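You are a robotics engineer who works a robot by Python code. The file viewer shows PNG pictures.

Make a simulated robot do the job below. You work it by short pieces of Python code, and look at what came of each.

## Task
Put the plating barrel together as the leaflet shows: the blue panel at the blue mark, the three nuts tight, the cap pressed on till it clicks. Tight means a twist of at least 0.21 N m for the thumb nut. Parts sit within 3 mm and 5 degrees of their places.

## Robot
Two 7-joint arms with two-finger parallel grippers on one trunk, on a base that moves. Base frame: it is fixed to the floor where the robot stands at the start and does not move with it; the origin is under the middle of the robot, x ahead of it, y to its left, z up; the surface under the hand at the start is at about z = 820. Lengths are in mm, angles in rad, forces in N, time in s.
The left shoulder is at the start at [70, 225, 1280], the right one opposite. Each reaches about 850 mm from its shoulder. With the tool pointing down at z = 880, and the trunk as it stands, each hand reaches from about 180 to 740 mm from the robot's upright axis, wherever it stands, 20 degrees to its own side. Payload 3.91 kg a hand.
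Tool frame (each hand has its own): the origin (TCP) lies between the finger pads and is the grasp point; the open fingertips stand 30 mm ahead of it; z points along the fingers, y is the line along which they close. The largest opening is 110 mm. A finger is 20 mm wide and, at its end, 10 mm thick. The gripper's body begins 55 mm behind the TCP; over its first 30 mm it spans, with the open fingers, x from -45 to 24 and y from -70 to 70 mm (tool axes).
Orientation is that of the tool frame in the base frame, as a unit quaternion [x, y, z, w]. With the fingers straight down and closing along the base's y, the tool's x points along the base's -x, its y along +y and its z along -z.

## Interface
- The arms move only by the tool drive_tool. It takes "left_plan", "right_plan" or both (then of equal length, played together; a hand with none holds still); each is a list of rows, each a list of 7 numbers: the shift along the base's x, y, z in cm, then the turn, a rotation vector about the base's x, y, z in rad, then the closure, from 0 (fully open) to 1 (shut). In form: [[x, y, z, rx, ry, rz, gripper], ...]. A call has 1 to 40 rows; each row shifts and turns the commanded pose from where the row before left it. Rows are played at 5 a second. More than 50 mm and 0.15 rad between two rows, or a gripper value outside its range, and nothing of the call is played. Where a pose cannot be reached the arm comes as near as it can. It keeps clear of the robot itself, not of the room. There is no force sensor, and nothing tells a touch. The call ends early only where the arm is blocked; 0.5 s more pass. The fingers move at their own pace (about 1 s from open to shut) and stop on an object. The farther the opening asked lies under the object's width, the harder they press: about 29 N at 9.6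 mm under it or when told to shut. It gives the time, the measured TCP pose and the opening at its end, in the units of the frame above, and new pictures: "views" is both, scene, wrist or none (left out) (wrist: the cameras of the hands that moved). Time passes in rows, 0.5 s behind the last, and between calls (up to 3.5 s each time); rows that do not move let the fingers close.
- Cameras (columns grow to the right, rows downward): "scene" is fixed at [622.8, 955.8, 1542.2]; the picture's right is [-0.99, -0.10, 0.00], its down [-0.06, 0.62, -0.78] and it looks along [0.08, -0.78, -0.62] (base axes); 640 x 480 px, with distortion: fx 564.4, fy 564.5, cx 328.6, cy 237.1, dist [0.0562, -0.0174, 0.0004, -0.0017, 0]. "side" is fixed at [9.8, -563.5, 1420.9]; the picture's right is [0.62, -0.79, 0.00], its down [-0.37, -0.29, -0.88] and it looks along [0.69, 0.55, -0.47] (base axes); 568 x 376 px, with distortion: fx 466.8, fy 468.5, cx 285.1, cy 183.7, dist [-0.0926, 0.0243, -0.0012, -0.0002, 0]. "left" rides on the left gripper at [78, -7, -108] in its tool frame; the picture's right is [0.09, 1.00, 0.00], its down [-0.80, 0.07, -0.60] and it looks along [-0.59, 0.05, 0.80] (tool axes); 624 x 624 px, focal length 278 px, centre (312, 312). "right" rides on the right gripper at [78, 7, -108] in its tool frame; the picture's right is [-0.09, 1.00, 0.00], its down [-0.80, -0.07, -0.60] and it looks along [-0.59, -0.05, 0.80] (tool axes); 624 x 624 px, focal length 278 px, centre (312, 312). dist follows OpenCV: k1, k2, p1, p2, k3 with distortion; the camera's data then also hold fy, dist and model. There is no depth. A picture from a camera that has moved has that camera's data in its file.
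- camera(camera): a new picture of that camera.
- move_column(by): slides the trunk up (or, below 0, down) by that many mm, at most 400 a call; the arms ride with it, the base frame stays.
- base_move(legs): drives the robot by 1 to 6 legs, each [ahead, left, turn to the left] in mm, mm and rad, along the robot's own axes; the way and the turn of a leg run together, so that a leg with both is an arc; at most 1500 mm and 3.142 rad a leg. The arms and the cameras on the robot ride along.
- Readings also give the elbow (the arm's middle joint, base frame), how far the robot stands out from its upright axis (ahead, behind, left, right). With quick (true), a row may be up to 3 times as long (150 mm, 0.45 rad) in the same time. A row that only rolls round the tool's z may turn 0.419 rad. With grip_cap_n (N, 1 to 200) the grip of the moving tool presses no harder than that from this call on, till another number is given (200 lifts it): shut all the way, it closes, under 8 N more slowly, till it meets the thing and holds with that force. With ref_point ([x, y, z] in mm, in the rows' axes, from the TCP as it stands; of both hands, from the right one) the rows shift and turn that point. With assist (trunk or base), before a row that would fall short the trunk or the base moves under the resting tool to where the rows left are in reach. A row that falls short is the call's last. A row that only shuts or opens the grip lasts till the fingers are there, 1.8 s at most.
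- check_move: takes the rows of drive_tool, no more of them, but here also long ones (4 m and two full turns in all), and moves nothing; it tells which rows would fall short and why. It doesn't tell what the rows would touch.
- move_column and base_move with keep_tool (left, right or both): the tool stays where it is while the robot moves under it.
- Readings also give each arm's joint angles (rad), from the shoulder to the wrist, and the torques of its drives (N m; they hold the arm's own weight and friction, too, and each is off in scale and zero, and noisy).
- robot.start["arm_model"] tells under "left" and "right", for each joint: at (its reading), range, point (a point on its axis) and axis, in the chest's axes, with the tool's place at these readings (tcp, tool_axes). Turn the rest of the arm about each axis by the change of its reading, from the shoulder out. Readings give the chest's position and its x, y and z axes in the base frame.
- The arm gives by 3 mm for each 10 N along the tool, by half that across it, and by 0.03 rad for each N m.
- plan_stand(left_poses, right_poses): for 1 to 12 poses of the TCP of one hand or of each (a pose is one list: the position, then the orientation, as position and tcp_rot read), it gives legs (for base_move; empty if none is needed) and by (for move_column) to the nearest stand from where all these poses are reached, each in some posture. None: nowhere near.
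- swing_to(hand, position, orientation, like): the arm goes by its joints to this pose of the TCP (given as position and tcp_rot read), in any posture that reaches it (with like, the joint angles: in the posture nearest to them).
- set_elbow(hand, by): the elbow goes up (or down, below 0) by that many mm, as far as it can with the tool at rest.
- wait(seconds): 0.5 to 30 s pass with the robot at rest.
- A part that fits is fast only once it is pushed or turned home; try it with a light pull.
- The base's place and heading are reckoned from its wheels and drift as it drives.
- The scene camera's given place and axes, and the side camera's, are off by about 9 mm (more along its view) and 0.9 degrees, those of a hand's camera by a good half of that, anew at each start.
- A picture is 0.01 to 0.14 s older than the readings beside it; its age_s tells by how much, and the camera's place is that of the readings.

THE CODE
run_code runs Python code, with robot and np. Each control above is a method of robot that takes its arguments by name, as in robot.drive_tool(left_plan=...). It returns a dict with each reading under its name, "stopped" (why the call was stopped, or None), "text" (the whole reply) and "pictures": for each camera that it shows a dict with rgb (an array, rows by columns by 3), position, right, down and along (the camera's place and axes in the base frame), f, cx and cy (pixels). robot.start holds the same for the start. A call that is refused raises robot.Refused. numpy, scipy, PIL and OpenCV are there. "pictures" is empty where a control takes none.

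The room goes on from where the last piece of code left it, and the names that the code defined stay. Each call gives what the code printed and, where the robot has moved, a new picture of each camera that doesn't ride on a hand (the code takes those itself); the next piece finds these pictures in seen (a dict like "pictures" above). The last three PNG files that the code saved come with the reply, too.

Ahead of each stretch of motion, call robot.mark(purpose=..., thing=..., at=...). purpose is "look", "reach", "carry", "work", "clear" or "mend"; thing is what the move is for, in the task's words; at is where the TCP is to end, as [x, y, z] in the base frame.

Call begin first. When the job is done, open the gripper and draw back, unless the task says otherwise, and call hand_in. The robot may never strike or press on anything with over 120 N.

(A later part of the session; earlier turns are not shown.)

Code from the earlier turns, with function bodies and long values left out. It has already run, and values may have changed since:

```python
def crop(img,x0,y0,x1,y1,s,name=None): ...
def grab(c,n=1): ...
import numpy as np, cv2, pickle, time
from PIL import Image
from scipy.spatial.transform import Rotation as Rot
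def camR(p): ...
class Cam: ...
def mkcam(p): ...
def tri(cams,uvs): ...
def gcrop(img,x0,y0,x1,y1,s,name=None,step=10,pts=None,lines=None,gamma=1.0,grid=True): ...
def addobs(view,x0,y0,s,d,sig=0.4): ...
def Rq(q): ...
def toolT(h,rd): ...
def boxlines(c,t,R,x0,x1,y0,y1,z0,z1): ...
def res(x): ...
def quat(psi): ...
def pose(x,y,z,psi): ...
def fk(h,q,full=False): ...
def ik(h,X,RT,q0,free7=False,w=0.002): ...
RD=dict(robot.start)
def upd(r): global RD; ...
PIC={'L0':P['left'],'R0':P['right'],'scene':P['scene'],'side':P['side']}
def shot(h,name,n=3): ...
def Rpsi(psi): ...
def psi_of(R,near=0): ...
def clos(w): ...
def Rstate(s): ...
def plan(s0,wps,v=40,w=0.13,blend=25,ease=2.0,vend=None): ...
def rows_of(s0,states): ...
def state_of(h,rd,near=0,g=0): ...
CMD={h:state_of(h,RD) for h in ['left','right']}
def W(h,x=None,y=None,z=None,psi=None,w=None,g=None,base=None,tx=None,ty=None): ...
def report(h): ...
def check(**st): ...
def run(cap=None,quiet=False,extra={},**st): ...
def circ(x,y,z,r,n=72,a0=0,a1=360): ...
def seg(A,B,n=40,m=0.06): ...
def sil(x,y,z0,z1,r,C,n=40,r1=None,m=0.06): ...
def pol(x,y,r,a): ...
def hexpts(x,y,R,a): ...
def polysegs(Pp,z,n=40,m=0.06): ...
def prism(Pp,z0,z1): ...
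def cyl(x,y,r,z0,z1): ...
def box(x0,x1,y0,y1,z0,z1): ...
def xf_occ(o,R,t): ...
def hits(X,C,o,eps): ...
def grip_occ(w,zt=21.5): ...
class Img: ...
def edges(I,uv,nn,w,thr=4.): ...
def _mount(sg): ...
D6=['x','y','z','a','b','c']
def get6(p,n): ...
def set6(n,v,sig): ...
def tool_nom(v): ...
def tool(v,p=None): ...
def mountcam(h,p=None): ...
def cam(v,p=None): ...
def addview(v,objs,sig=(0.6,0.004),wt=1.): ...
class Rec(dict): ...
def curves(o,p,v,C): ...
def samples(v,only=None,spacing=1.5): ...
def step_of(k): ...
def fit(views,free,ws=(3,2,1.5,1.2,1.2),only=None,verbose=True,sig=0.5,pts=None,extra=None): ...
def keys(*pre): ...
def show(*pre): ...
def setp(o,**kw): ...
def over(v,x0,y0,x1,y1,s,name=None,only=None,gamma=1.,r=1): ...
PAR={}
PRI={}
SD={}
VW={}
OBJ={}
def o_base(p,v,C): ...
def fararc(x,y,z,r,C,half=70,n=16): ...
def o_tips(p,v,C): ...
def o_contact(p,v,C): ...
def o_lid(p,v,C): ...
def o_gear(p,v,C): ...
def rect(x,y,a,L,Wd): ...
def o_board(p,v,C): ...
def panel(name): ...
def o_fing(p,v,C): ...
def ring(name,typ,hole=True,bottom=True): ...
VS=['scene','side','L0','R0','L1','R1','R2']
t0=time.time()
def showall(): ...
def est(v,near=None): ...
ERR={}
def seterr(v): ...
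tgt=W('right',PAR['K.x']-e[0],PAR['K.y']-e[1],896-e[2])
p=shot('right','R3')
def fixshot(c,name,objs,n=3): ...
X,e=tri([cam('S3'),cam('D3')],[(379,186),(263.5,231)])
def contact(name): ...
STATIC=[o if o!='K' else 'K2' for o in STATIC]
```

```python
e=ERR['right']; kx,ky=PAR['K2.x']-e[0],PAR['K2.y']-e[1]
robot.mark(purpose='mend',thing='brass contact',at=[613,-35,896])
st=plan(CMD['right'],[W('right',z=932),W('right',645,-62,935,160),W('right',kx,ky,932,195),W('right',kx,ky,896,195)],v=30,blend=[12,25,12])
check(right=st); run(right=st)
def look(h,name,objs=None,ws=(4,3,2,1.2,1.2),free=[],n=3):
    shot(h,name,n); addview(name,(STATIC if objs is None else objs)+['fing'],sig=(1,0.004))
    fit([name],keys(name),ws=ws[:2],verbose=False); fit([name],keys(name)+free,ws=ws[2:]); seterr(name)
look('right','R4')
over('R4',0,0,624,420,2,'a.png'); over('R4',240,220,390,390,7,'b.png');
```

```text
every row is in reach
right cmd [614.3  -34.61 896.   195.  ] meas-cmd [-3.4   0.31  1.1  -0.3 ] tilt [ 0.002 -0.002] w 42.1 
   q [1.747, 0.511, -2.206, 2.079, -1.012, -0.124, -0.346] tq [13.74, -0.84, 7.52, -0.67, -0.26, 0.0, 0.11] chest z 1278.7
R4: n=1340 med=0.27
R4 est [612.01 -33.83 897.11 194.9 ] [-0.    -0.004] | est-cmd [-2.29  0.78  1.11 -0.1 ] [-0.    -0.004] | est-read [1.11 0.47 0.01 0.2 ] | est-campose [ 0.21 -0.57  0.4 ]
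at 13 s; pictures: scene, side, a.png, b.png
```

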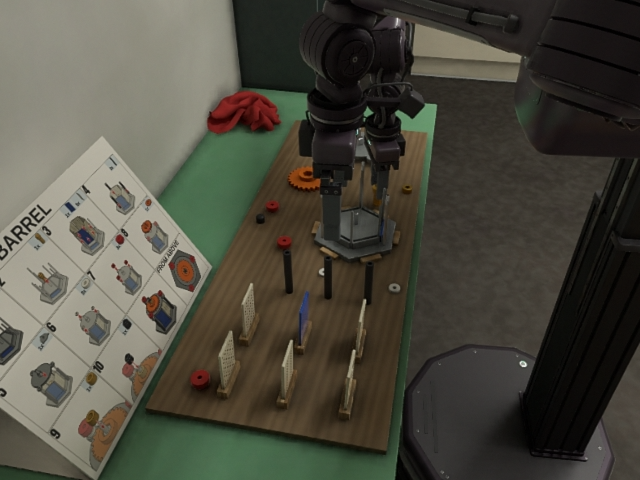

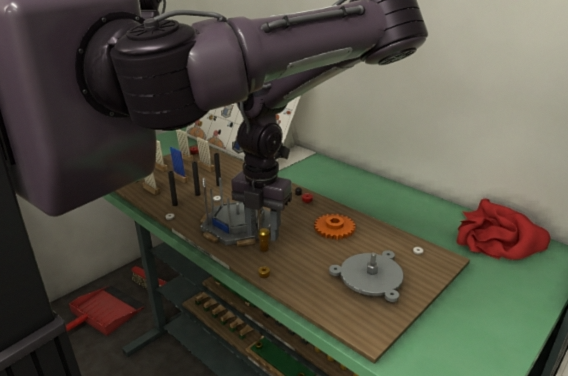

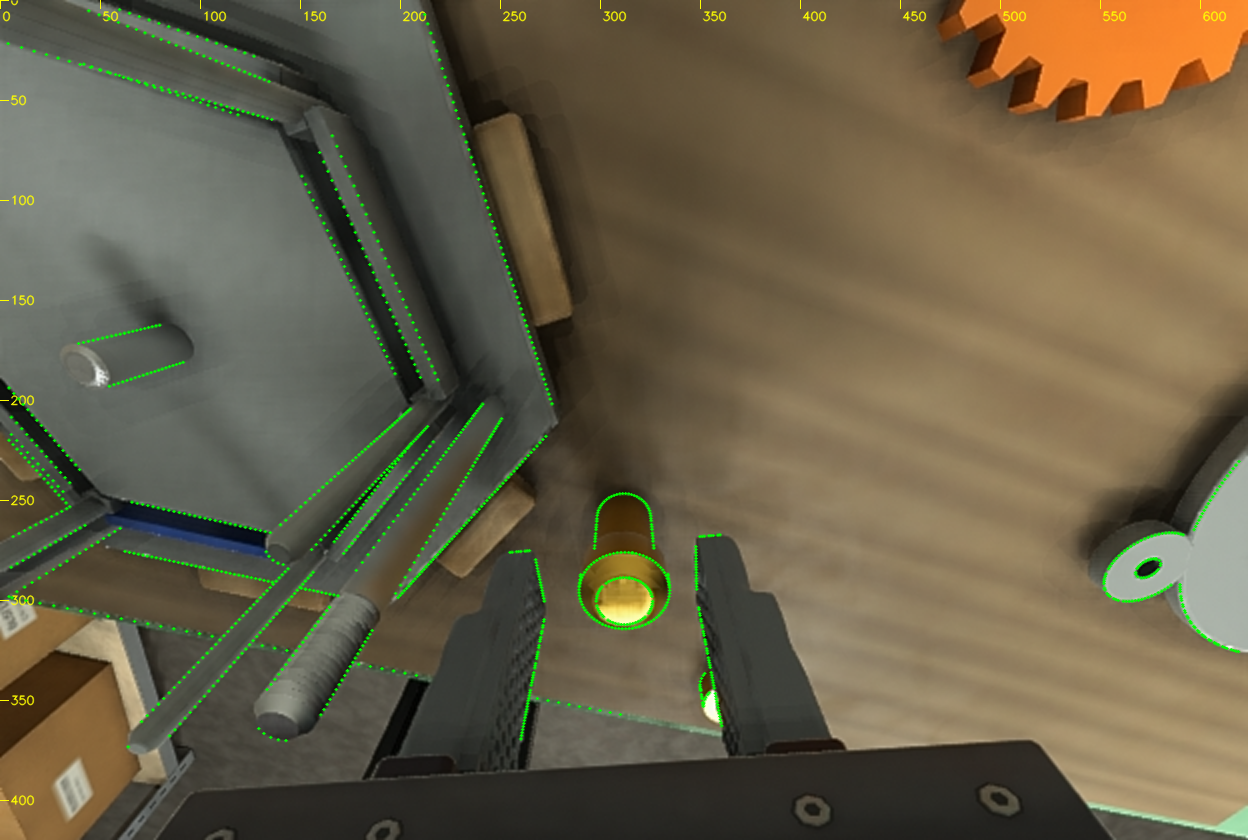

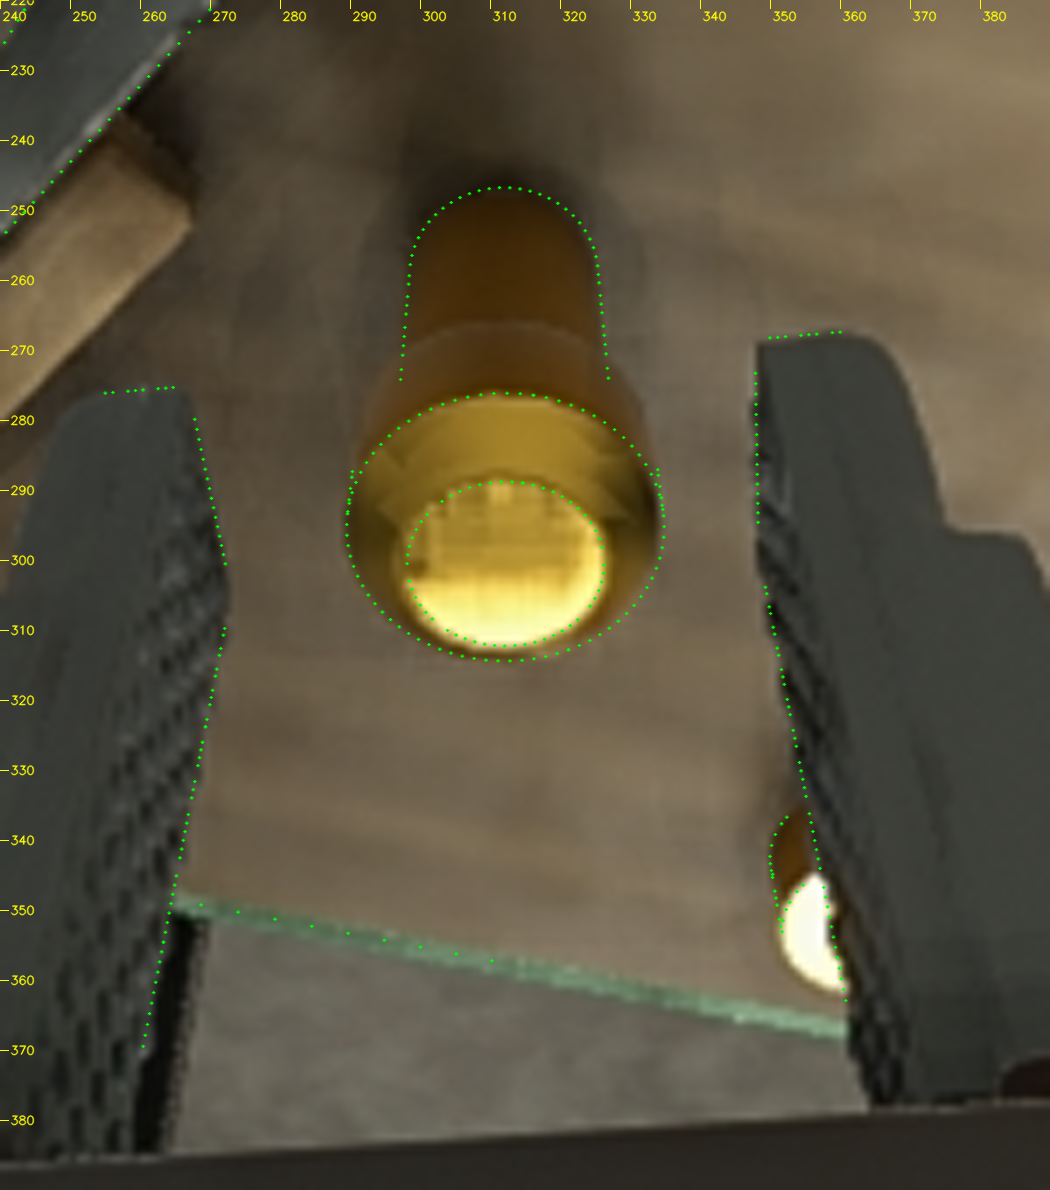

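```python
VS=['scene','side','L0','R0','L1','R1','R2','R3','R4']
fit(VS,list(PAR),ws=(1.5,1.2,1.2)); print(PAR['zb'],PAR['zt']); show('B','K2','Kt','right','left','F','R1','R2','R3','R4','Gt'); seterr('R4')
e=ERR['right']
tgt=W('right',PAR['K2.x']-e[0],PAR['K2.y']-e[1])
print(tgt-CMD['right'])
robot.mark(purpose='reach',thing='brass contact',at=[613,-35,896])
run(right=[W('right',base=tgt,w=34),W('right',base=tgt,w=30),W('right',base=tgt,g=1)],cap=25)
shot('right','R5'); gcrop(PIC['R5']['rgb'],240,220,390,390,7,'b.png');
```

```text
scene: n=2398 med=0.14 | side: n=1920 med=0.21 | L0: n=936 med=0.16 | R0: n=2124 med=0.11 | L1: n=2681 med=0.14 | R1: n=2057 med=0.13 | R2: n=1609 med=0.16 | R3: n=890 med=0.14 | R4: n=1340 med=0.18
840.2102377482232 22.73008877118834
B x=651.91(0.44) y=74.22(0.45) yaw=24.46(0.08) hf=10.98(0.09) hw=27.84(0.10) Rf=86.52(0.16) ao=53.94(0.10) ag=50.24(0.10) ai=44.77(0.09) Rp=55.93(0.11) rp=2.60(0.01) hp=98.98(0.24) Rr=69.35(0.13) rr=2.95(0.02) rt=2.93(0.02) hr=128.24(0.27) rn=3.91(0.06) hn=55.50(3.00)
K2 x=612.79(0.47) y=-35.32(0.45)
Kt h=48.55(0.18) r1=8.79(0.06) r2=11.86(0.04) r3=7.38(0.04) c=4.4882(0.1212)
right x=1.64(0.13) y=-0.25(1.10) z=-3.05(1.48) a=0.0057(0.0014) b=0.0002(0.0009) c=0.0041(0.0005) f=0.0001(0.0006)
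left x=-1.26(0.26) y=-1.38(1.11) z=-0.92(1.48) a=0.0014(0.0018) b=-0.0023(0.0016) c=0.0049(0.0006) f=0.0017(0.0010)
F dw=0.75(0.03) hw=9.73(0.03) th=9.60(1.00)
R1 x=-0.13(0.50) y=0.47(0.52) z=-0.08(0.53) a=-0.0002(0.0009) b=-0.0009(0.0015) c=0.0005(0.0014)
R2 x=-0.08(0.45) y=-0.64(0.49) z=1.30(0.45) a=-0.0001(0.0014) b=0.0009(0.0010) c=-0.0005(0.0014)
R3 x=0.40(0.45) y=0.27(0.49) z=0.01(0.50) a=-0.0010(0.0016) b=-0.0001(0.0011) c=-0.0003(0.0014)
R4 x=0.13(0.45) y=-0.51(0.45) z=0.31(0.50) a=0.0002(0.0008) b=0.0011(0.0014) c=0.0009(0.0014)
Gt h=20.09(0.23) r=19.97(0.05) R=11.90(0.03)
R4 est [611.93 -33.77 897.03 194.86] [ 0.    -0.003] | est-cmd [-2.37  0.84  1.03 -0.14] [ 0.    -0.003] | est-read [ 1.03  0.53 -0.07  0.16] | est-campose [ 0.13 -0.51  0.31]
[ 0.863 -1.549  0.     0.     0.     0.     0.   ]
right cmd [615.16 -36.16 896.   195.  ] meas-cmd [-1.56  0.86  0.7  -0.18] tilt [-0.003  0.004] w 23.2 
   q [1.749, 0.511, -2.206, 2.072, -1.016, -0.113, -0.353] tq [13.44, -1.02, 7.17, -0.32, -0.2, 0.0, 0.09] chest z 1278.6
at 15 s; pictures: scene, side, b.png
```

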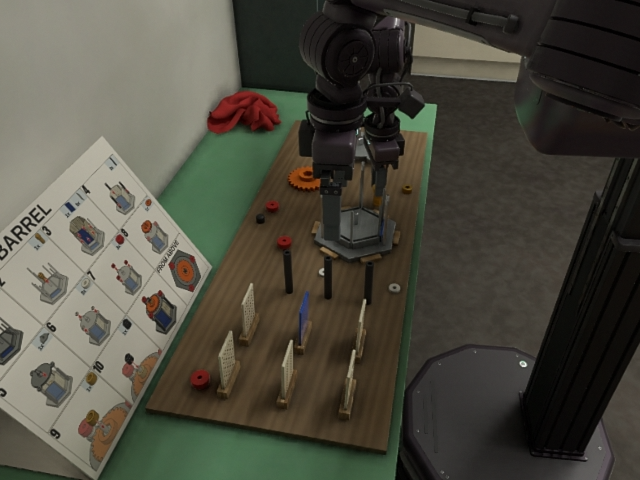

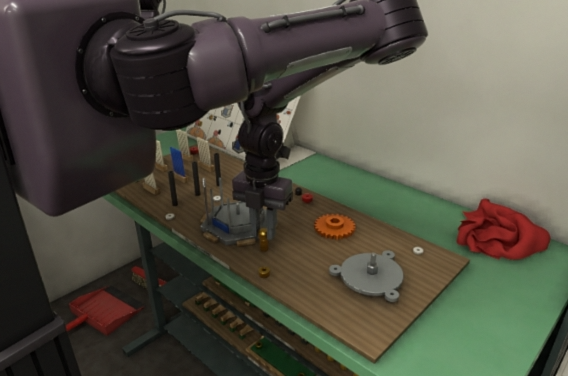

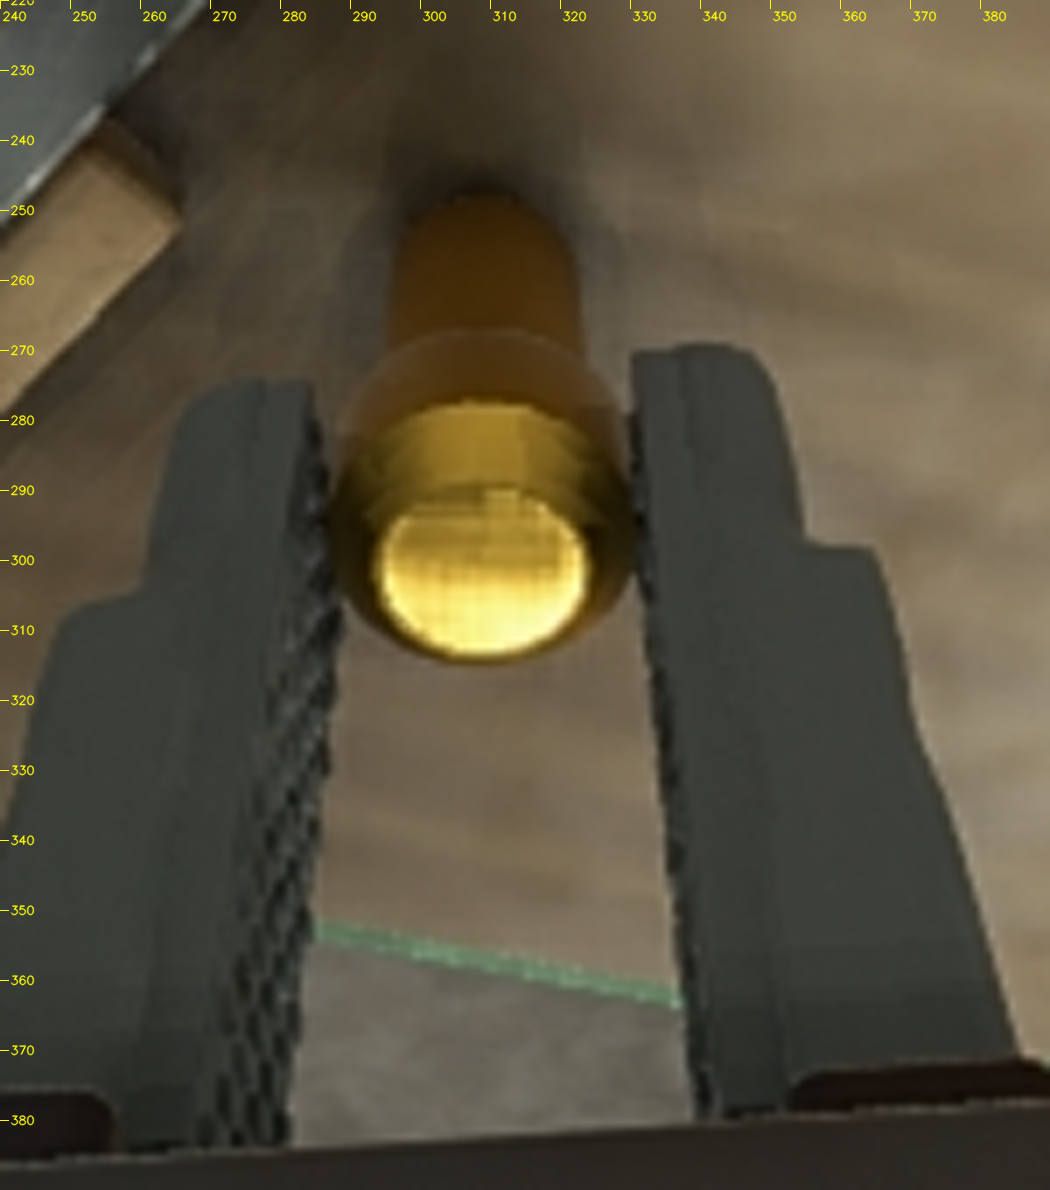

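```python
lib6='''
FL=np.diag([-1.,1,-1])
def posed(shape,getpose):
    def f(p,v,C):
        R,t=getpose(p,v); cs,oc=shape(p,R.T@(C-t))
        return [a@R.T+t for a in cs],[xf_occ(o,R,t) for o in oc]
    return f
def heldpose(name):
    def g(p,v):
        t,R=tool(v,p); U=R@FL; d=get6(p,name)
        return U@Rot.from_rotvec([d[3],d[4],0]).as_matrix()@Rot.from_rotvec([0,0,d[5]]).as_matrix(), t+U@d[:3]
    return g
def worldpose(name):
    def g(p,v):
        d=get6(p,name); return Rot.from_rotvec([d[3],d[4],0]).as_matrix()@Rot.from_rotvec([0,0,d[5]]).as_matrix(), d[:3]+[0,0,p['zb']]
    return g
def setpose(name,vals,sig):
    for k,a,s in zip(D6,vals,sig): PAR[name+'.'+k]=float(a); PRI[name+'.'+k]=(float(a),s)
def split(R):
    z=R[:,2]; ax=np.cross([0,0,1],z); n=np.linalg.norm(ax); rv=ax/n*np.arcsin(n) if n>1e-12 else np.zeros(3)
    Rz=Rot.from_rotvec(rv).as_matrix().T@R; return rv[0],rv[1],np.arctan2(Rz[1,0],Rz[0,0])
def tohand(v,R,X):
    t,Rt=tool(v); U=Rt@FL; return np.r_[U.T@(X-t),split(U.T@R)]
def sh_contact(p,C):
    zt=p['Kt.h']
    cs=[circ(0,0,zt,p['Kt.r3'],60),circ(0,0,zt-p['Kt.c'],p['Kt.r2'],80),circ(0,0,0,p['Kt.r1'],60)]+sil(0,0,0,zt-20,p['Kt.r1'],C,30)
    return cs,[cyl(0,0,p['Kt.r1'],0,zt-10),cyl(0,0,p['Kt.r2'],zt-12,zt-p['Kt.c']),cyl(0,0,p['Kt.r3'],zt-12,zt)]
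def sh_ring(typ,hole=True):
    def f(p,C):
        zt=p[typ+'.h']; r=p[typ+'.r']; z0=zt-(p[typ+'.t'] if typ=='Nt' else zt)
        cs=[circ(0,0,zt,r,120)]+sil(0,0,z0,zt,r,C,80 if typ=='St' else 10)+[circ(0,0,z0,r,120)]
        if hole: cs.append(circ(0,0,zt,p[typ+'.ri'],40))
        return cs,[cyl(0,0,r,z0,zt)]
    return f
def rodxy(j): return pol(PAR['B.x'],PAR['B.y'],PAR['B.Rr'],PAR['B.yaw']+120*j)
def aim(v,name,X,yaw=None,pt=(0,0,0),level=True,gain=1.):
    """command that brings the held part's point pt to X, upright (and to the yaw, deg)"""
    h=VW[v]['h']; R,t=heldpose(name)(PAR,v); tt,Rt=tool(v); a,b,c=split(R)
    dz=0 if yaw is None else (np.radians(yaw)-c+np.pi)%(2*np.pi)-np.pi
    dR=Rot.from_rotvec([0,0,dz]).as_matrix()@(Rot.from_rotvec([-a,-b,0]).as_matrix() if level else np.eye(3))
    P0=t+R@np.array(pt,float); tnew=np.asarray(X,float)-dR@(P0-tt)
    print('part at',P0.round(2),'tilt',np.round([a,b],4),'yaw',round(np.degrees(c),2),'-> off',(np.asarray(X)-P0).round(2),'dyaw',round(np.degrees(dz),2))
    s=CMD[h].copy(); s[:3]+=(tnew-tt)*gain; Rn=dR@Rstate(s); s[3]=psi_of(Rn,s[3]); s[4:6]=Rot.from_matrix(Rn@Rpsi(s[3]).T).as_rotvec()[:2]
    return s
'''
open('/workdir/lib6.py','w').write(lib6); exec(lib6)
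addview('R5',STATIC+['fing'],sig=(1,0.004))
fit(['R5'],keys('R5'),ws=(4,3,2),only=[o for o in STATIC if o!='K2']); fit(['R5'],keys('R5','K2'),ws=(2,1.2,1.2)); seterr('R5'); show('K2')
d=tohand('R5',np.eye(3),np.array([PAR['K2.x'],PAR['K2.y'],PAR['zb']])); print(d)
setpose('hK',d,[.5,.5,.3,.01,.01,.01]); OBJ['hK']=posed(sh_contact,heldpose('hK'))
STATIC.remove('K2')
e=ERR['right']; bx,by=PAR['B.x'],PAR['B.y']; zh=PAR['zb']+PAR['B.hn']+5-d[2]
robot.mark(purpose='carry',thing='brass contact',at=[bx,by,925])
st=plan(CMD['right'],[W('right',z=1040),W('right',bx+1,by-0.5,1040,174.5),W('right',bx+1,by-0.5,zh,174.5)],v=35,blend=25)
check(right=st); run(right=st)
look('right','R6',STATIC+['hK'],free=keys('hK')); show('hK')
over('R6',0,0,624,420,2,'a.png'); over('R6',250,200,380,340,8,'b.png');
```

```text
R5: n=989 med=0.21
R5: n=1261 med=0.20
R5 est [612.9  -34.82 897.26 194.96] [-0.003  0.004] | est-cmd [-2.26  1.34  1.26 -0.04] [-0.003  0.004] | est-read [-0.7   0.48  0.56  0.14] | est-campose [-0.3  -0.2   0.62]
K2 x=612.72(0.05) y=-35.08(0.05)
[  0.      0.092 -57.054  -0.002   0.004   2.881]
every row is in reach
right cmd [652.91  73.72 957.76 174.5 ] meas-cmd [-0.81  0.58 -0.16 -0.  ] tilt [-0.004  0.002] w 23.2 
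   q [1.801, 0.206, -2.002, 1.848, -1.147, 0.113, 0.143] tq [14.38, 1.35, 7.73, -2.53, -0.09, -0.05, 0.05] chest z 1278.7
R6: n=2213 med=0.24
R6 est [650.06  74.28 957.7  174.48] [-0.005  0.002] | est-cmd [-2.85  0.56 -0.06 -0.02] [-0.005  0.002] | est-read [-2.04 -0.02  0.1  -0.02] | est-campose [-1.08  0.32 -0.7 ]
hK x=0.40(0.16) y=-0.00(0.10) z=-57.08(0.23) a=-0.0063(0.0024) b=-0.0038(0.0028) c=2.8805(0.0100)
at 18 s; pictures: scene, side, a.png, b.png
```

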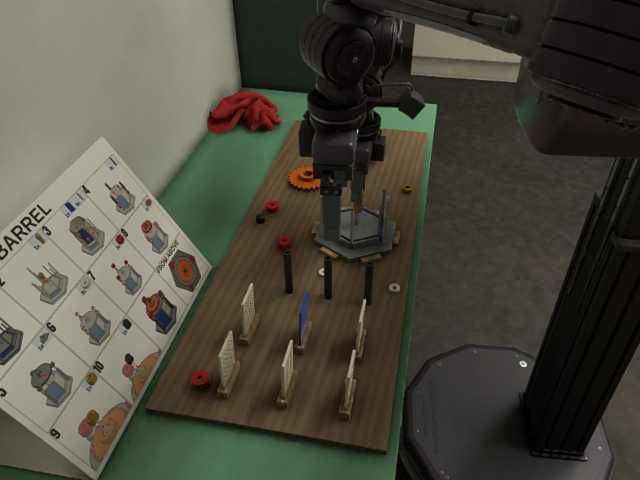

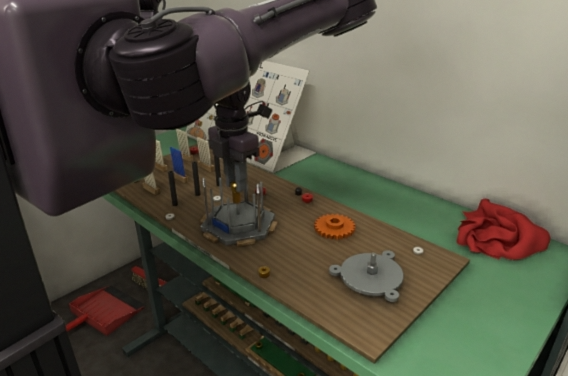

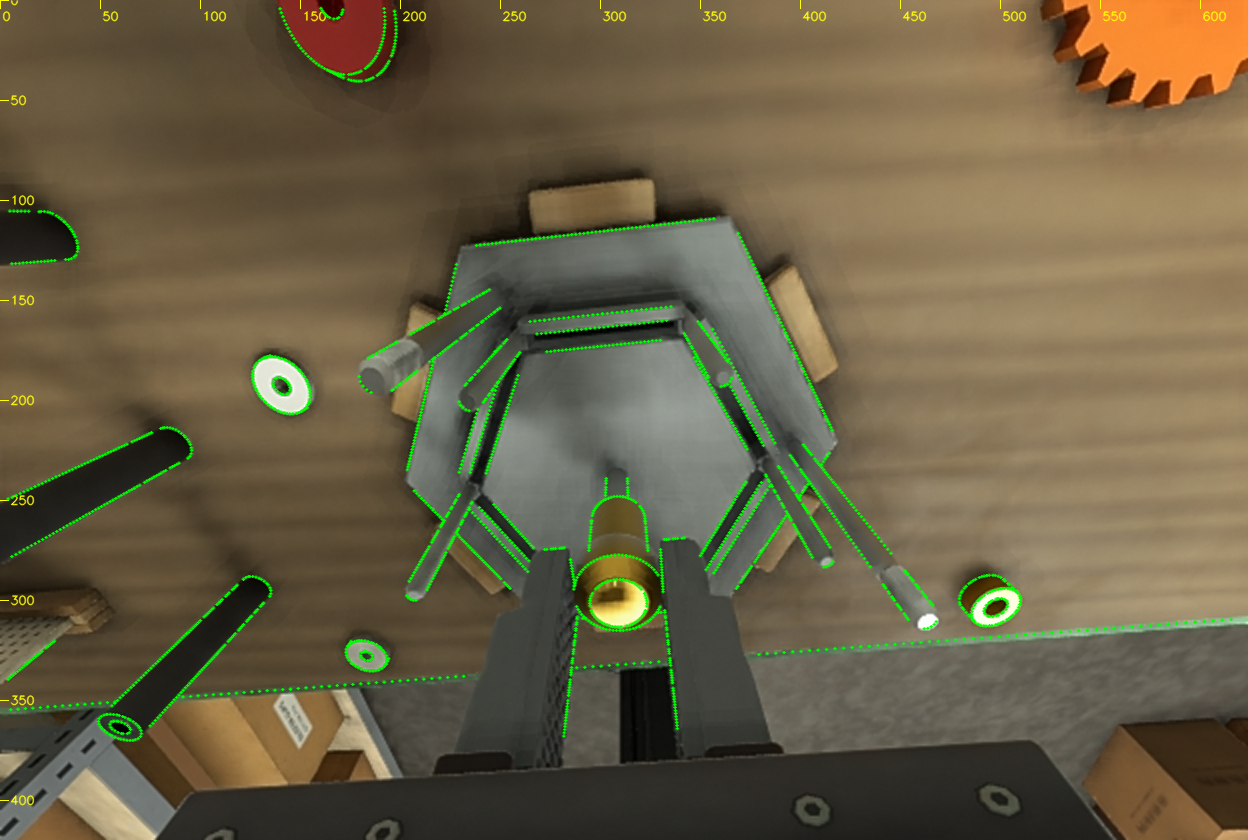

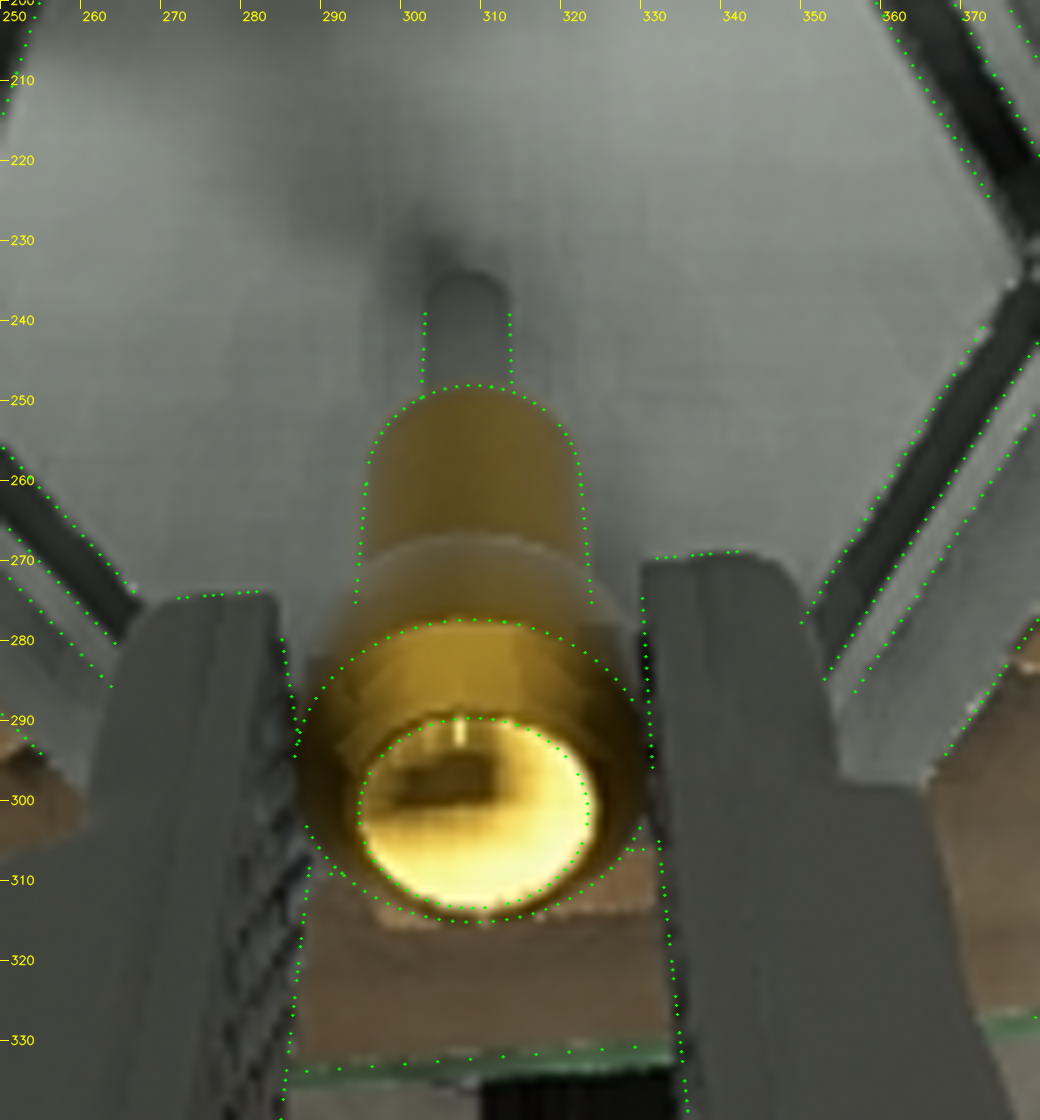

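```python
VS=['scene','side','L0','R0','L1','R1','R2','R3','R4','R6']
tags,e_=fit(VS,[k for k in PAR if not k.startswith('R5')],ws=(1.5,1.2,1.2)); print(PAR['zb'],PAR['zt']); show('B','hK','right','R6'); seterr('R6')
def resid(v,only=None):
    for o,s in VW[v]['S'].items():
        if only and o not in only: continue
        print(o,' '.join(f"{c}:{np.median(s['off'][(s['ci']==c)&s['ok']]):+.2f}({((s['ci']==c)&s['ok']).sum()})" for c in np.unique(s['ci']) if ((s['ci']==c)&s['ok']).sum()>2))
resid('R6')
s=aim('R6','hK',[PAR['B.x'],PAR['B.y'],PAR['zb']+PAR['B.hn']+1]); print(s-CMD['right'])
over('R6',170,100,480,330,4.4,'a.png');
```

```text
scene: n=2399 med=0.15 | side: n=1918 med=0.21 | L0: n=931 med=0.18 | R0: n=2113 med=0.12 | L1: n=2680 med=0.14 | R1: n=2058 med=0.12 | R2: n=1601 med=0.16 | R3: n=890 med=0.13 | R4: n=1336 med=0.19 | R6: n=2226 med=0.20
840.575717840965 22.51811132775289
B x=652.07(0.40) y=74.15(0.41) yaw=24.45(0.08) hf=10.94(0.08) hw=27.82(0.09) Rf=86.49(0.16) ao=53.84(0.10) ag=50.23(0.09) ai=44.67(0.08) Rp=55.88(0.10) rp=2.61(0.01) hp=98.80(0.21) Rr=69.37(0.13) rr=2.94(0.02) rt=2.93(0.02) hr=128.19(0.26) rn=3.92(0.05) hn=55.50(3.00)
hK x=0.44(0.26) y=-0.02(0.10) z=-57.06(0.30) a=-0.0077(0.0024) b=-0.0012(0.0035) c=2.8805(0.0100)
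right x=1.70(0.13) y=-0.10(0.38) z=-2.95(0.45) a=0.0060(0.0013) b=-0.0001(0.0008) c=0.0042(0.0005) f=-0.0002(0.0005)
R6 x=-0.78(0.41) y=0.24(0.41) z=-0.55(0.42) a=0.0011(0.0007) b=-0.0011(0.0013) c=-0.0001(0.0013)
R6 est [650.36  74.21 957.85 174.48] [-0.004  0.003] | est-cmd [-2.55  0.49  0.09 -0.02] [-0.004  0.003] | est-read [-1.74 -0.09  0.25 -0.02] | est-campose [-0.78  0.24 -0.55]
base 0:-0.16(49) 1:-0.13(39) 2:-0.28(4) 3:+0.13(41) 4:-0.05(60) 5:+0.42(60) 6:-0.06(18) 7:-0.16(22) 8:-0.09(28) 9:-0.13(30) 10:-0.27(30) 11:+0.21(25) 12:-0.13(21) 13:+0.13(30) 14:-0.06(18) 15:+0.03(30) 16:-0.14(30) 17:-0.01(19) 19:+0.45(27) 20:-0.33(30) 21:-0.47(30) 22:+0.13(22) 23:-0.11(22) 24:+0.20(34) 25:-0.14(34) 30:-0.38(33) 31:+0.30(33) 32:+0.04(12) 33:+0.04(18) 34:+0.09(27) 35:+0.05(29) 36:+0.25(12) 37:+0.01(12) 42:-0.16(39) 43:+0.09(37) 44:-0.04(16) 45:-0.17(16) 46:-0.05(8) 47:-0.08(8)
tips 0:-0.29(5) 1:-0.11(5) 4:-0.18(5) 5:+0.40(5) 6:+0.09(5) 8:+0.53(5)
wB 0:+0.01(38) 1:-0.29(3) 2:+0.27(3) 3:+0.03(12)
wC 0:-0.03(60) 1:-0.22(3) 2:+0.33(3) 3:+0.34(19)
n1 0:-0.16(55) 2:+0.03(6) 3:+0.21(37) 4:+0.21(12)
s1 0:-0.04(37) 1:-0.04(56) 2:+0.18(55) 3:-0.06(15) 4:-0.00(19)
s2 1:+0.21(47) 2:-0.16(57) 3:-0.03(19)
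s3 1:-0.47(6) 2:-0.20(14) 3:+0.05(28)
collar 0:+0.19(46) 1:-0.06(7) 2:-0.06(7) 3:+0.05(23) 4:-0.20(23)
T 0:-0.65(118)
P1 5:-0.01(21)
hK 0:+0.08(56) 1:-0.14(63) 2:-0.15(29) 3:-0.00(11) 4:+0.65(11)
fing 0:+0.86(41) 1:-0.58(15) 2:+0.09(8) 3:-0.17(41) 4:+0.09(11) 5:+0.07(8)
part at [649.77  74.02 900.8 ] tilt [0.003 0.003] yaw -20.48 -> off [ 2.3   0.13 -3.72] dyaw 0.0
[ 2.126  0.321 -3.72  -0.    -0.003 -0.003  0.   ]
at 18 s; pictures: a.png
```

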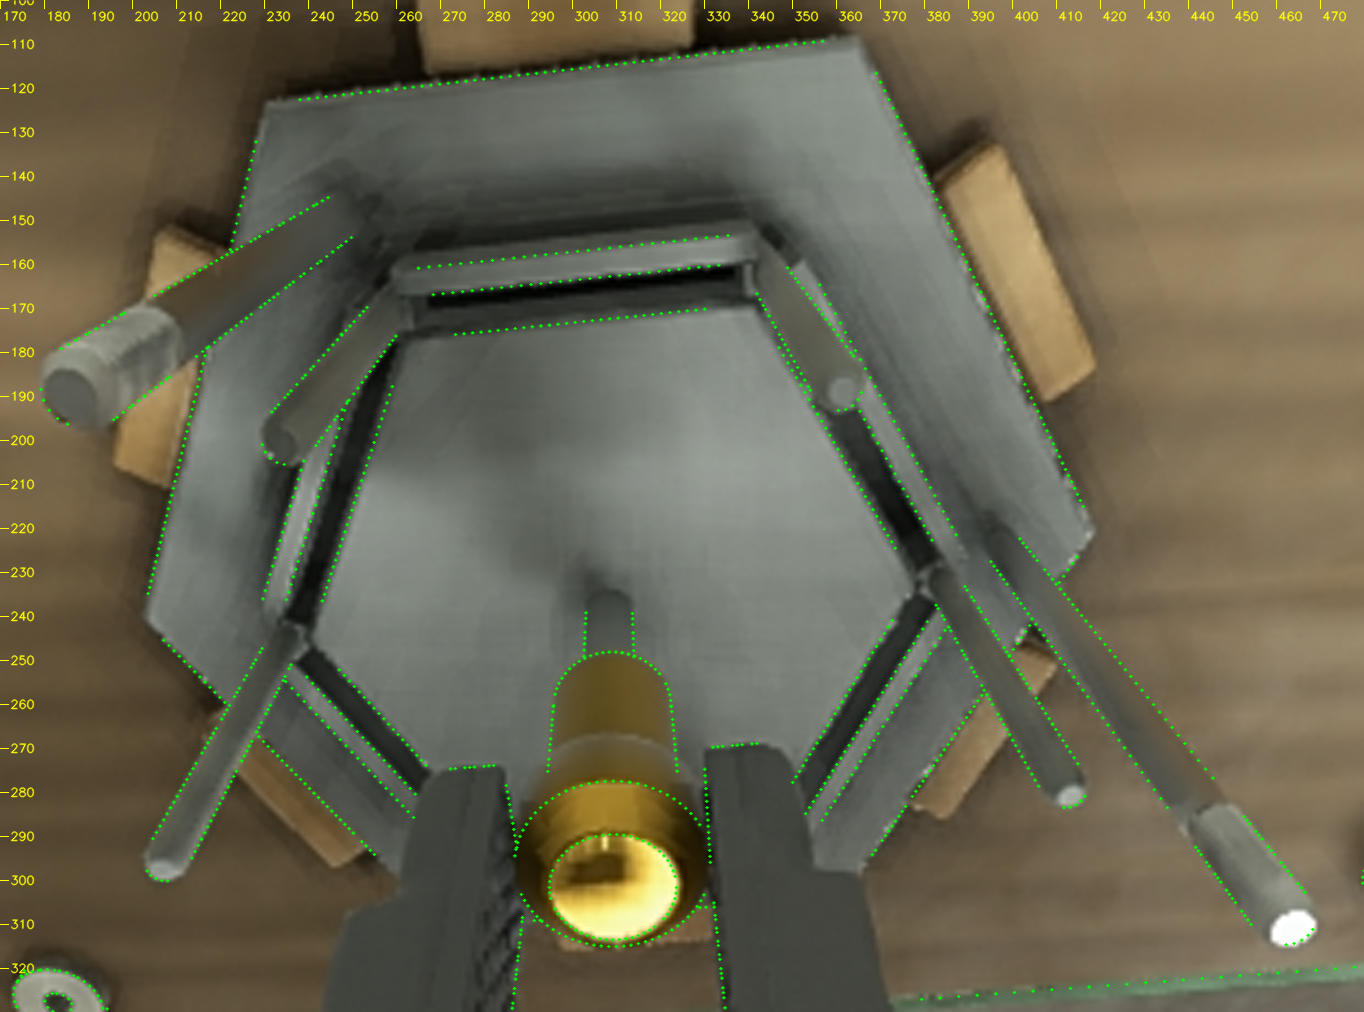

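```python
s=aim('R6','hK',[PAR['B.x'],PAR['B.y'],PAR['zb']+PAR['B.hn']+1.5],level=False)
run(right=[s])
look('right','R7',STATIC+['hK'])
s=aim('R7','hK',[PAR['B.x'],PAR['B.y'],PAR['zb']+PAR['B.hn']],level=False)
over('R7',250,200,380,340,8,'b.png');
```

```text
part at [649.77  74.02 900.8 ] tilt [0.003 0.003] yaw -20.48 -> off [ 2.3   0.13 -3.22] dyaw 0.0
right cmd [655.21  73.85 954.54 174.5 ] meas-cmd [-2.01 -0.45 -1.14 -0.12] tilt [-0.004  0.004] w 23.2 
   q [1.794, 0.204, -2.007, 1.836, -1.141, 0.112, 0.134] tq [14.53, 0.2, 8.49, -1.73, -0.14, -0.02, 0.08] chest z 1278.7
R7: n=2211 med=0.19
R7 est [652.5   74.01 955.26 174.44] [-0.004  0.002] | est-cmd [-2.71  0.16  0.72 -0.06] [-0.004  0.002] | est-read [-0.7   0.61  1.86  0.05] | est-campose [-0.75 -0.17  1.37]
part at [651.92  73.84 898.2 ] tilt [0.004 0.003] yaw -20.52 -> off [ 0.15  0.31 -2.13] dyaw 0.0
at 18 s; pictures: scene, side, b.png
```

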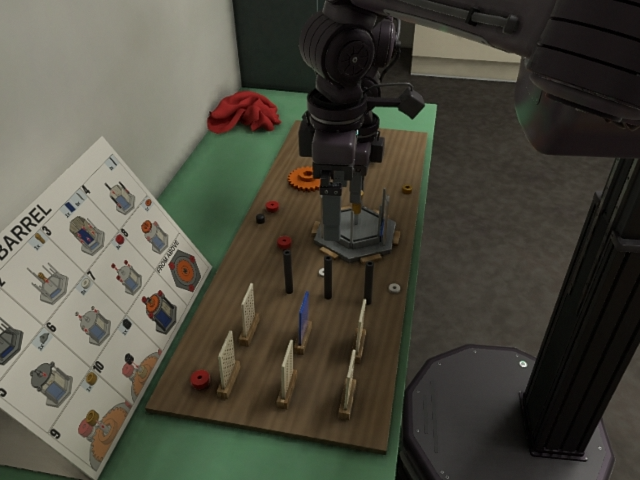

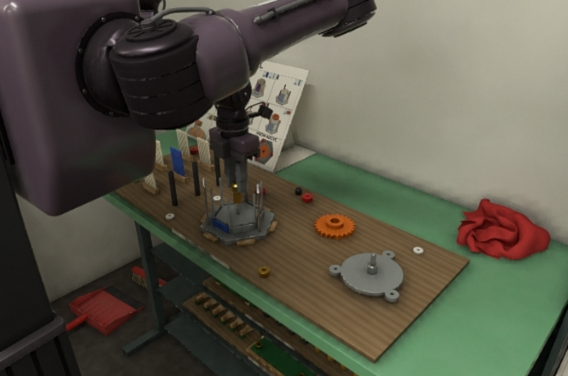

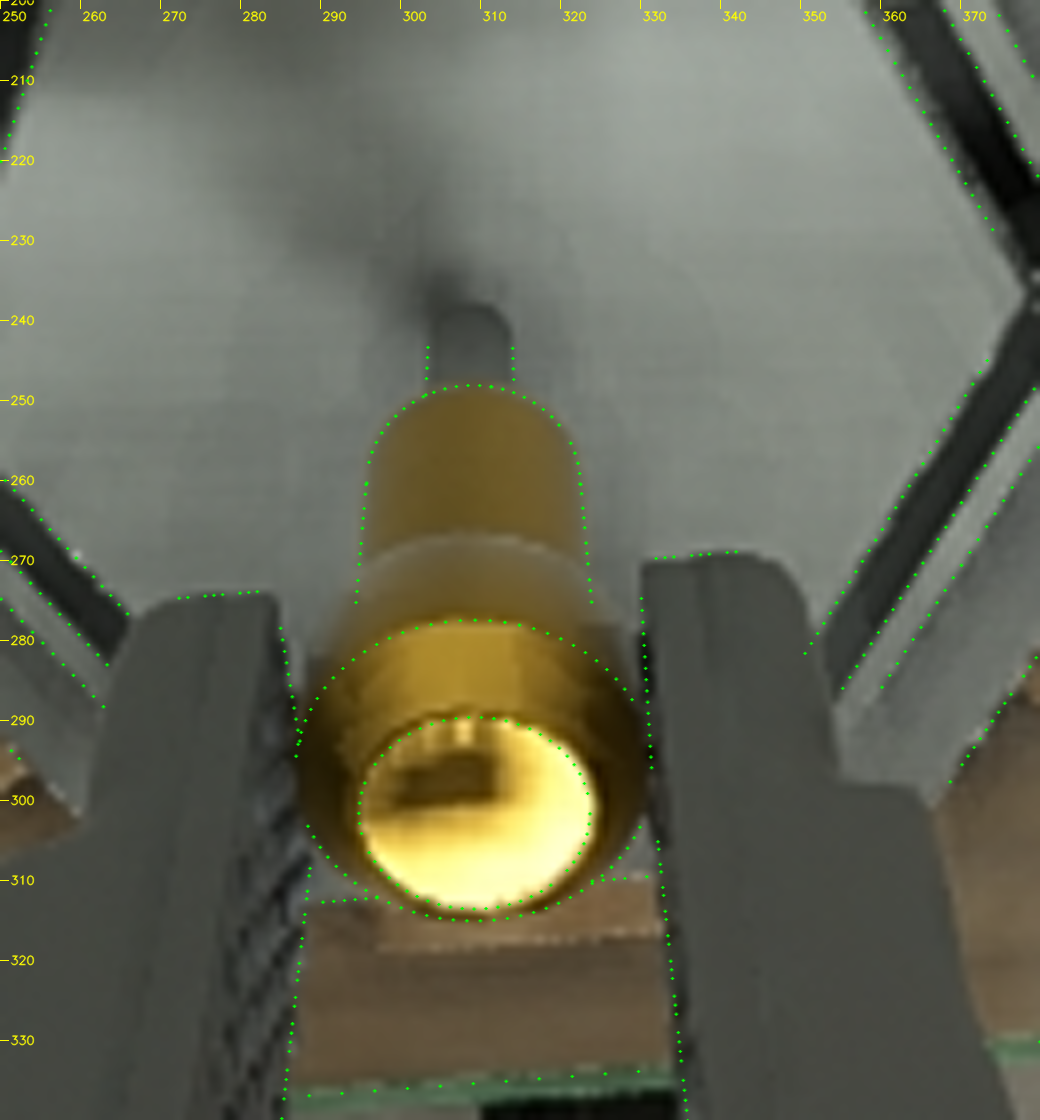

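```python
def dz(h): return RD[h+'_position'][2]-CMD[h][2]
def lower(h,s,first,total,v=10,lim=3.5,v1=5):
    """s: command with the part's mouth at the target's top; go down `first`, and on to `total` if it has entered"""
    a=s.copy(); a[2]-=first
    run(quiet=True,**{h:plan(CMD[h],[s,a],v=v1,blend=0.3,ease=0.5)}); d=dz(h); print('after first: dz',round(d,2),RD[h+'_joint torques'])
    if d>lim: print('NOT ENTERED'); return False
    b=s.copy(); b[2]-=total
    run(**{h:plan(CMD[h],[b],v=v,ease=1.5)}); return True
ok=lower('right',s,8,PAR['B.hn']-PAR['B.hw']+1.0)
look('right','R8',STATIC+['hK'],free=keys('hK')); show('hK'); aim('R8','hK',[PAR['B.x'],PAR['B.y'],PAR['zb']+PAR['B.hw']],level=False)
over('R8',150,100,480,380,4,'b.png');
```

```text
after first: dz -0.42 [14.75, 0.27, 8.33, -2.75, -0.19, -0.09, 0.06]
right cmd [655.36  74.16 923.73 174.5 ] meas-cmd [-0.76 -0.86  1.27 -0.  ] tilt [-0.004  0.006] w 23.2 
   q [1.744, 0.178, -2.059, 1.791, -1.093, 0.075, 0.113] tq [15.35, 1.23, 7.83, -3.45, -0.07, -0.68, 0.08] chest z 1279.7
R8: n=2051 med=0.27
R8 est [653.18  74.27 926.51 174.4 ] [-0.004  0.005] | est-cmd [-2.18  0.11  2.77 -0.1 ] [-0.004  0.005] | est-read [-1.42  0.97  1.51 -0.1 ] | est-campose [-0.19  0.35  1.38]
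hK x=0.21(0.17) y=-0.02(0.10) z=-57.07(0.23) a=-0.0072(0.0024) b=0.0030(0.0030) c=2.8805(0.0100)
part at [652.69  74.05 869.43] tilt [0.002 0.001] yaw -20.56 -> off [-0.62  0.1  -1.04] dyaw 0.0
at 20 s; pictures: scene, side, b.png
```

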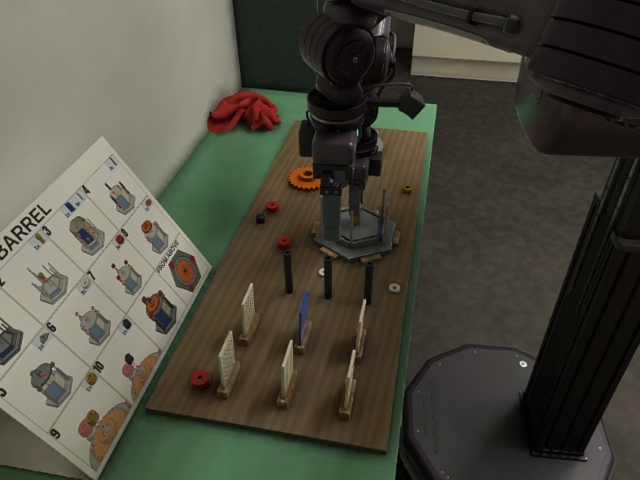

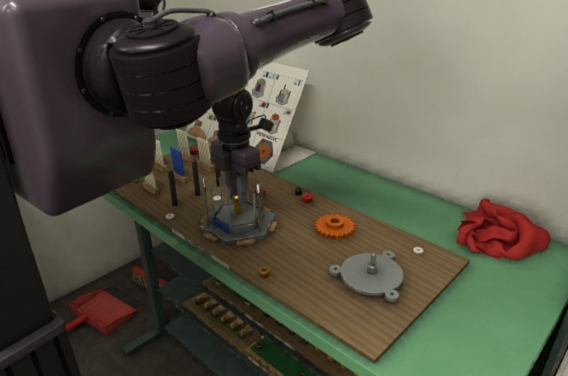

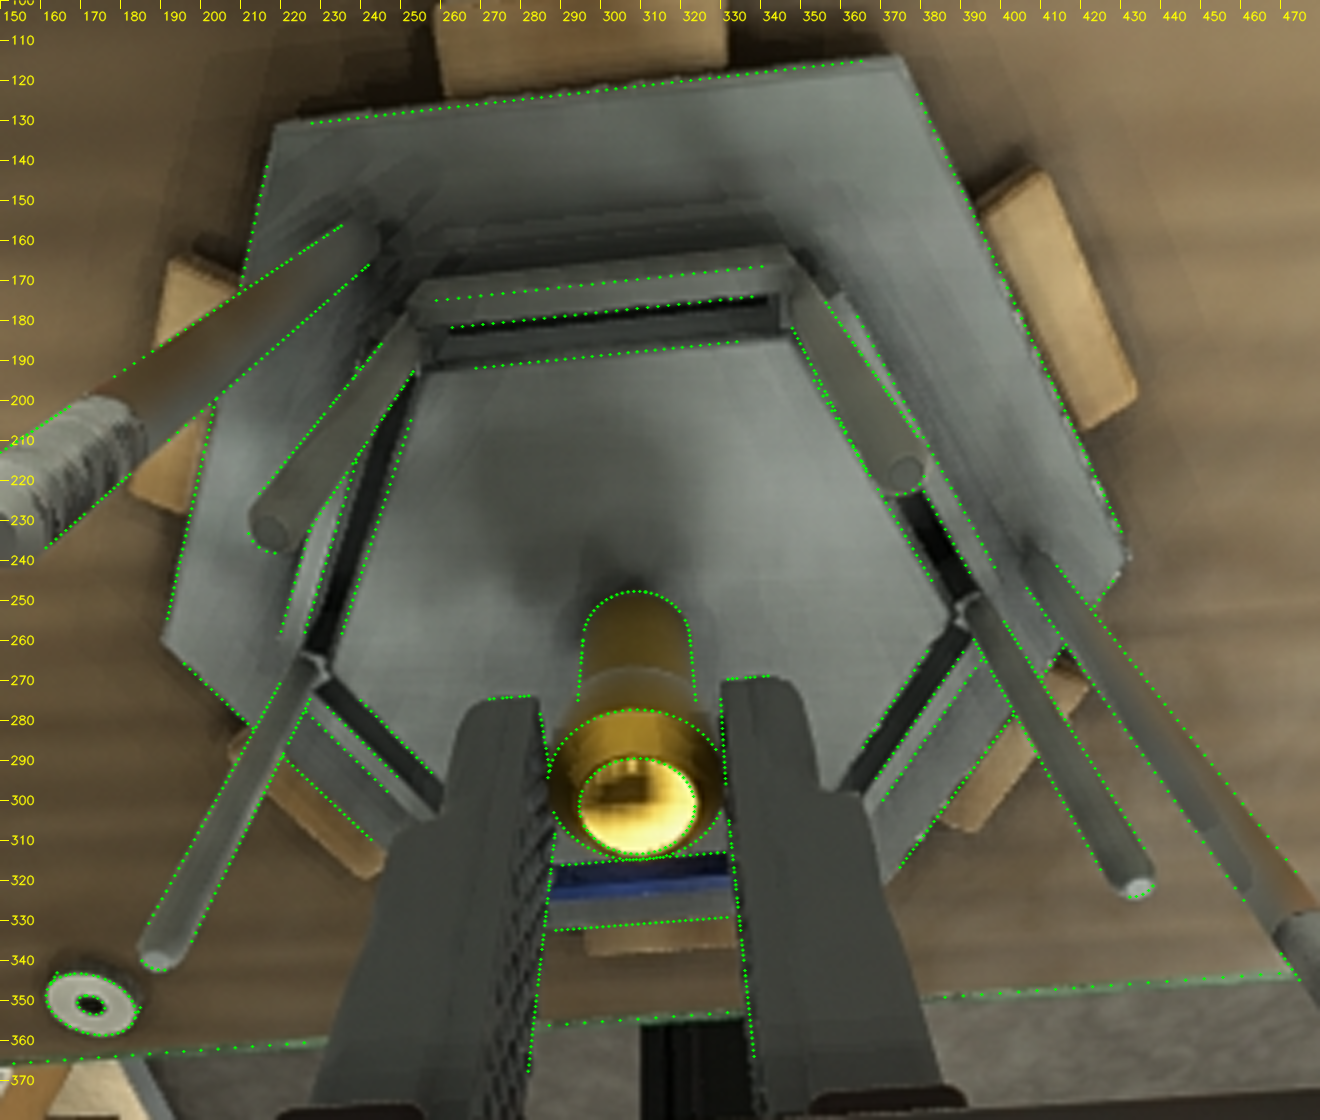

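```python
resid('R8')
robot.mark(purpose='work',thing='brass contact',at=[652,74,925])
run(right=[W('right',z=CMD['right'][2]-2),W('right',z=CMD['right'][2]-4)])
look('right','R9',STATIC+['hK'],free=keys('hK')); show('hK'); aim('R9','hK',[PAR['B.x'],PAR['B.y'],PAR['zb']+PAR['B.hw']],level=False)
a=gcrop(PIC['R8']['rgb'],260,220,360,330,6);b=gcrop(PIC['R9']['rgb'],260,220,360,330,6); Image.fromarray(np.hstack([a,b])).save('a.png')
```

```text
base 0:+0.19(48) 1:-0.13(34) 2:-0.18(30) 3:+0.04(42) 4:+0.10(60) 5:+0.97(56) 6:-0.02(15) 7:-0.29(14) 8:-0.24(20) 9:-0.14(30) 10:+0.30(24) 11:+0.36(23) 12:-0.29(13) 13:+0.04(20) 14:+0.04(12) 15:+0.35(30) 16:-0.30(29) 17:+0.10(15) 18:-0.27(23) 19:+0.31(17) 20:-0.43(29) 21:-0.47(30) 22:-0.33(31) 23:+0.09(32) 24:+0.33(40) 25:-0.01(39) 30:-0.43(39) 31:+0.14(37) 32:-0.48(27) 33:-0.14(28) 34:+0.33(34) 35:+0.02(31) 36:+0.06(20) 37:-0.24(19) 42:-0.22(40) 43:+0.13(37) 44:+0.06(6) 45:+0.11(8)
tips 0:-0.63(5) 1:+0.53(5) 4:+0.60(5) 5:+0.46(5) 6:-0.38(5)
wB 0:-0.04(40) 2:+0.39(3) 3:+0.03(13)
wC 0:-0.07(67) 1:-0.53(4) 2:+0.31(3) 3:+0.37(21)
n1 0:+0.43(43) 2:-0.10(7) 3:+0.41(34)
s1 1:-0.05(60) 2:+0.04(40) 3:-0.07(17)
s2 1:+0.17(26) 2:-0.31(37) 3:+0.02(22)
collar 0:+0.29(50) 1:+0.47(8) 2:+0.53(8) 3:-0.08(26) 4:-0.24(24)
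T 0:-0.13(103)
hK 0:+0.06(56) 1:-0.18(63) 2:-0.03(27) 3:+0.04(10) 4:+0.16(11)
fing 0:+0.86(36) 1:-0.63(16) 2:+0.12(8) 3:-0.11(39) 4:+0.18(11) 5:+0.05(8)
right cmd [655.36  74.16 919.73 174.5 ] meas-cmd [-1.76 -0.56  4.27 -0.  ] tilt [-0.004  0.002] w 23.2 
   q [1.742, 0.176, -2.061, 1.789, -1.091, 0.068, 0.113] tq [11.76, -0.07, 5.56, -2.76, 0.04, -0.39, 0.08] chest z 1279.0
R9: n=2024 med=0.26
R9 est [653.    74.23 925.19 174.37] [-0.004  0.   ] | est-cmd [-2.36  0.07  5.46 -0.13] [-0.004  0.   ] | est-read [-0.6   0.63  1.19 -0.13] | est-campose [-0.91 -1.27  1.07]
hK x=0.07(0.30) y=0.02(0.13) z=-56.98(0.24) a=-0.0072(0.0031) b=0.0052(0.0054) c=2.8805(0.0100)
part at [652.92  74.01 868.21] tilt [ 0.003 -0.006] yaw -20.59 -> off [-0.85  0.14  0.19] dyaw 0.0
at 21 s; pictures: scene, side, a.png
```

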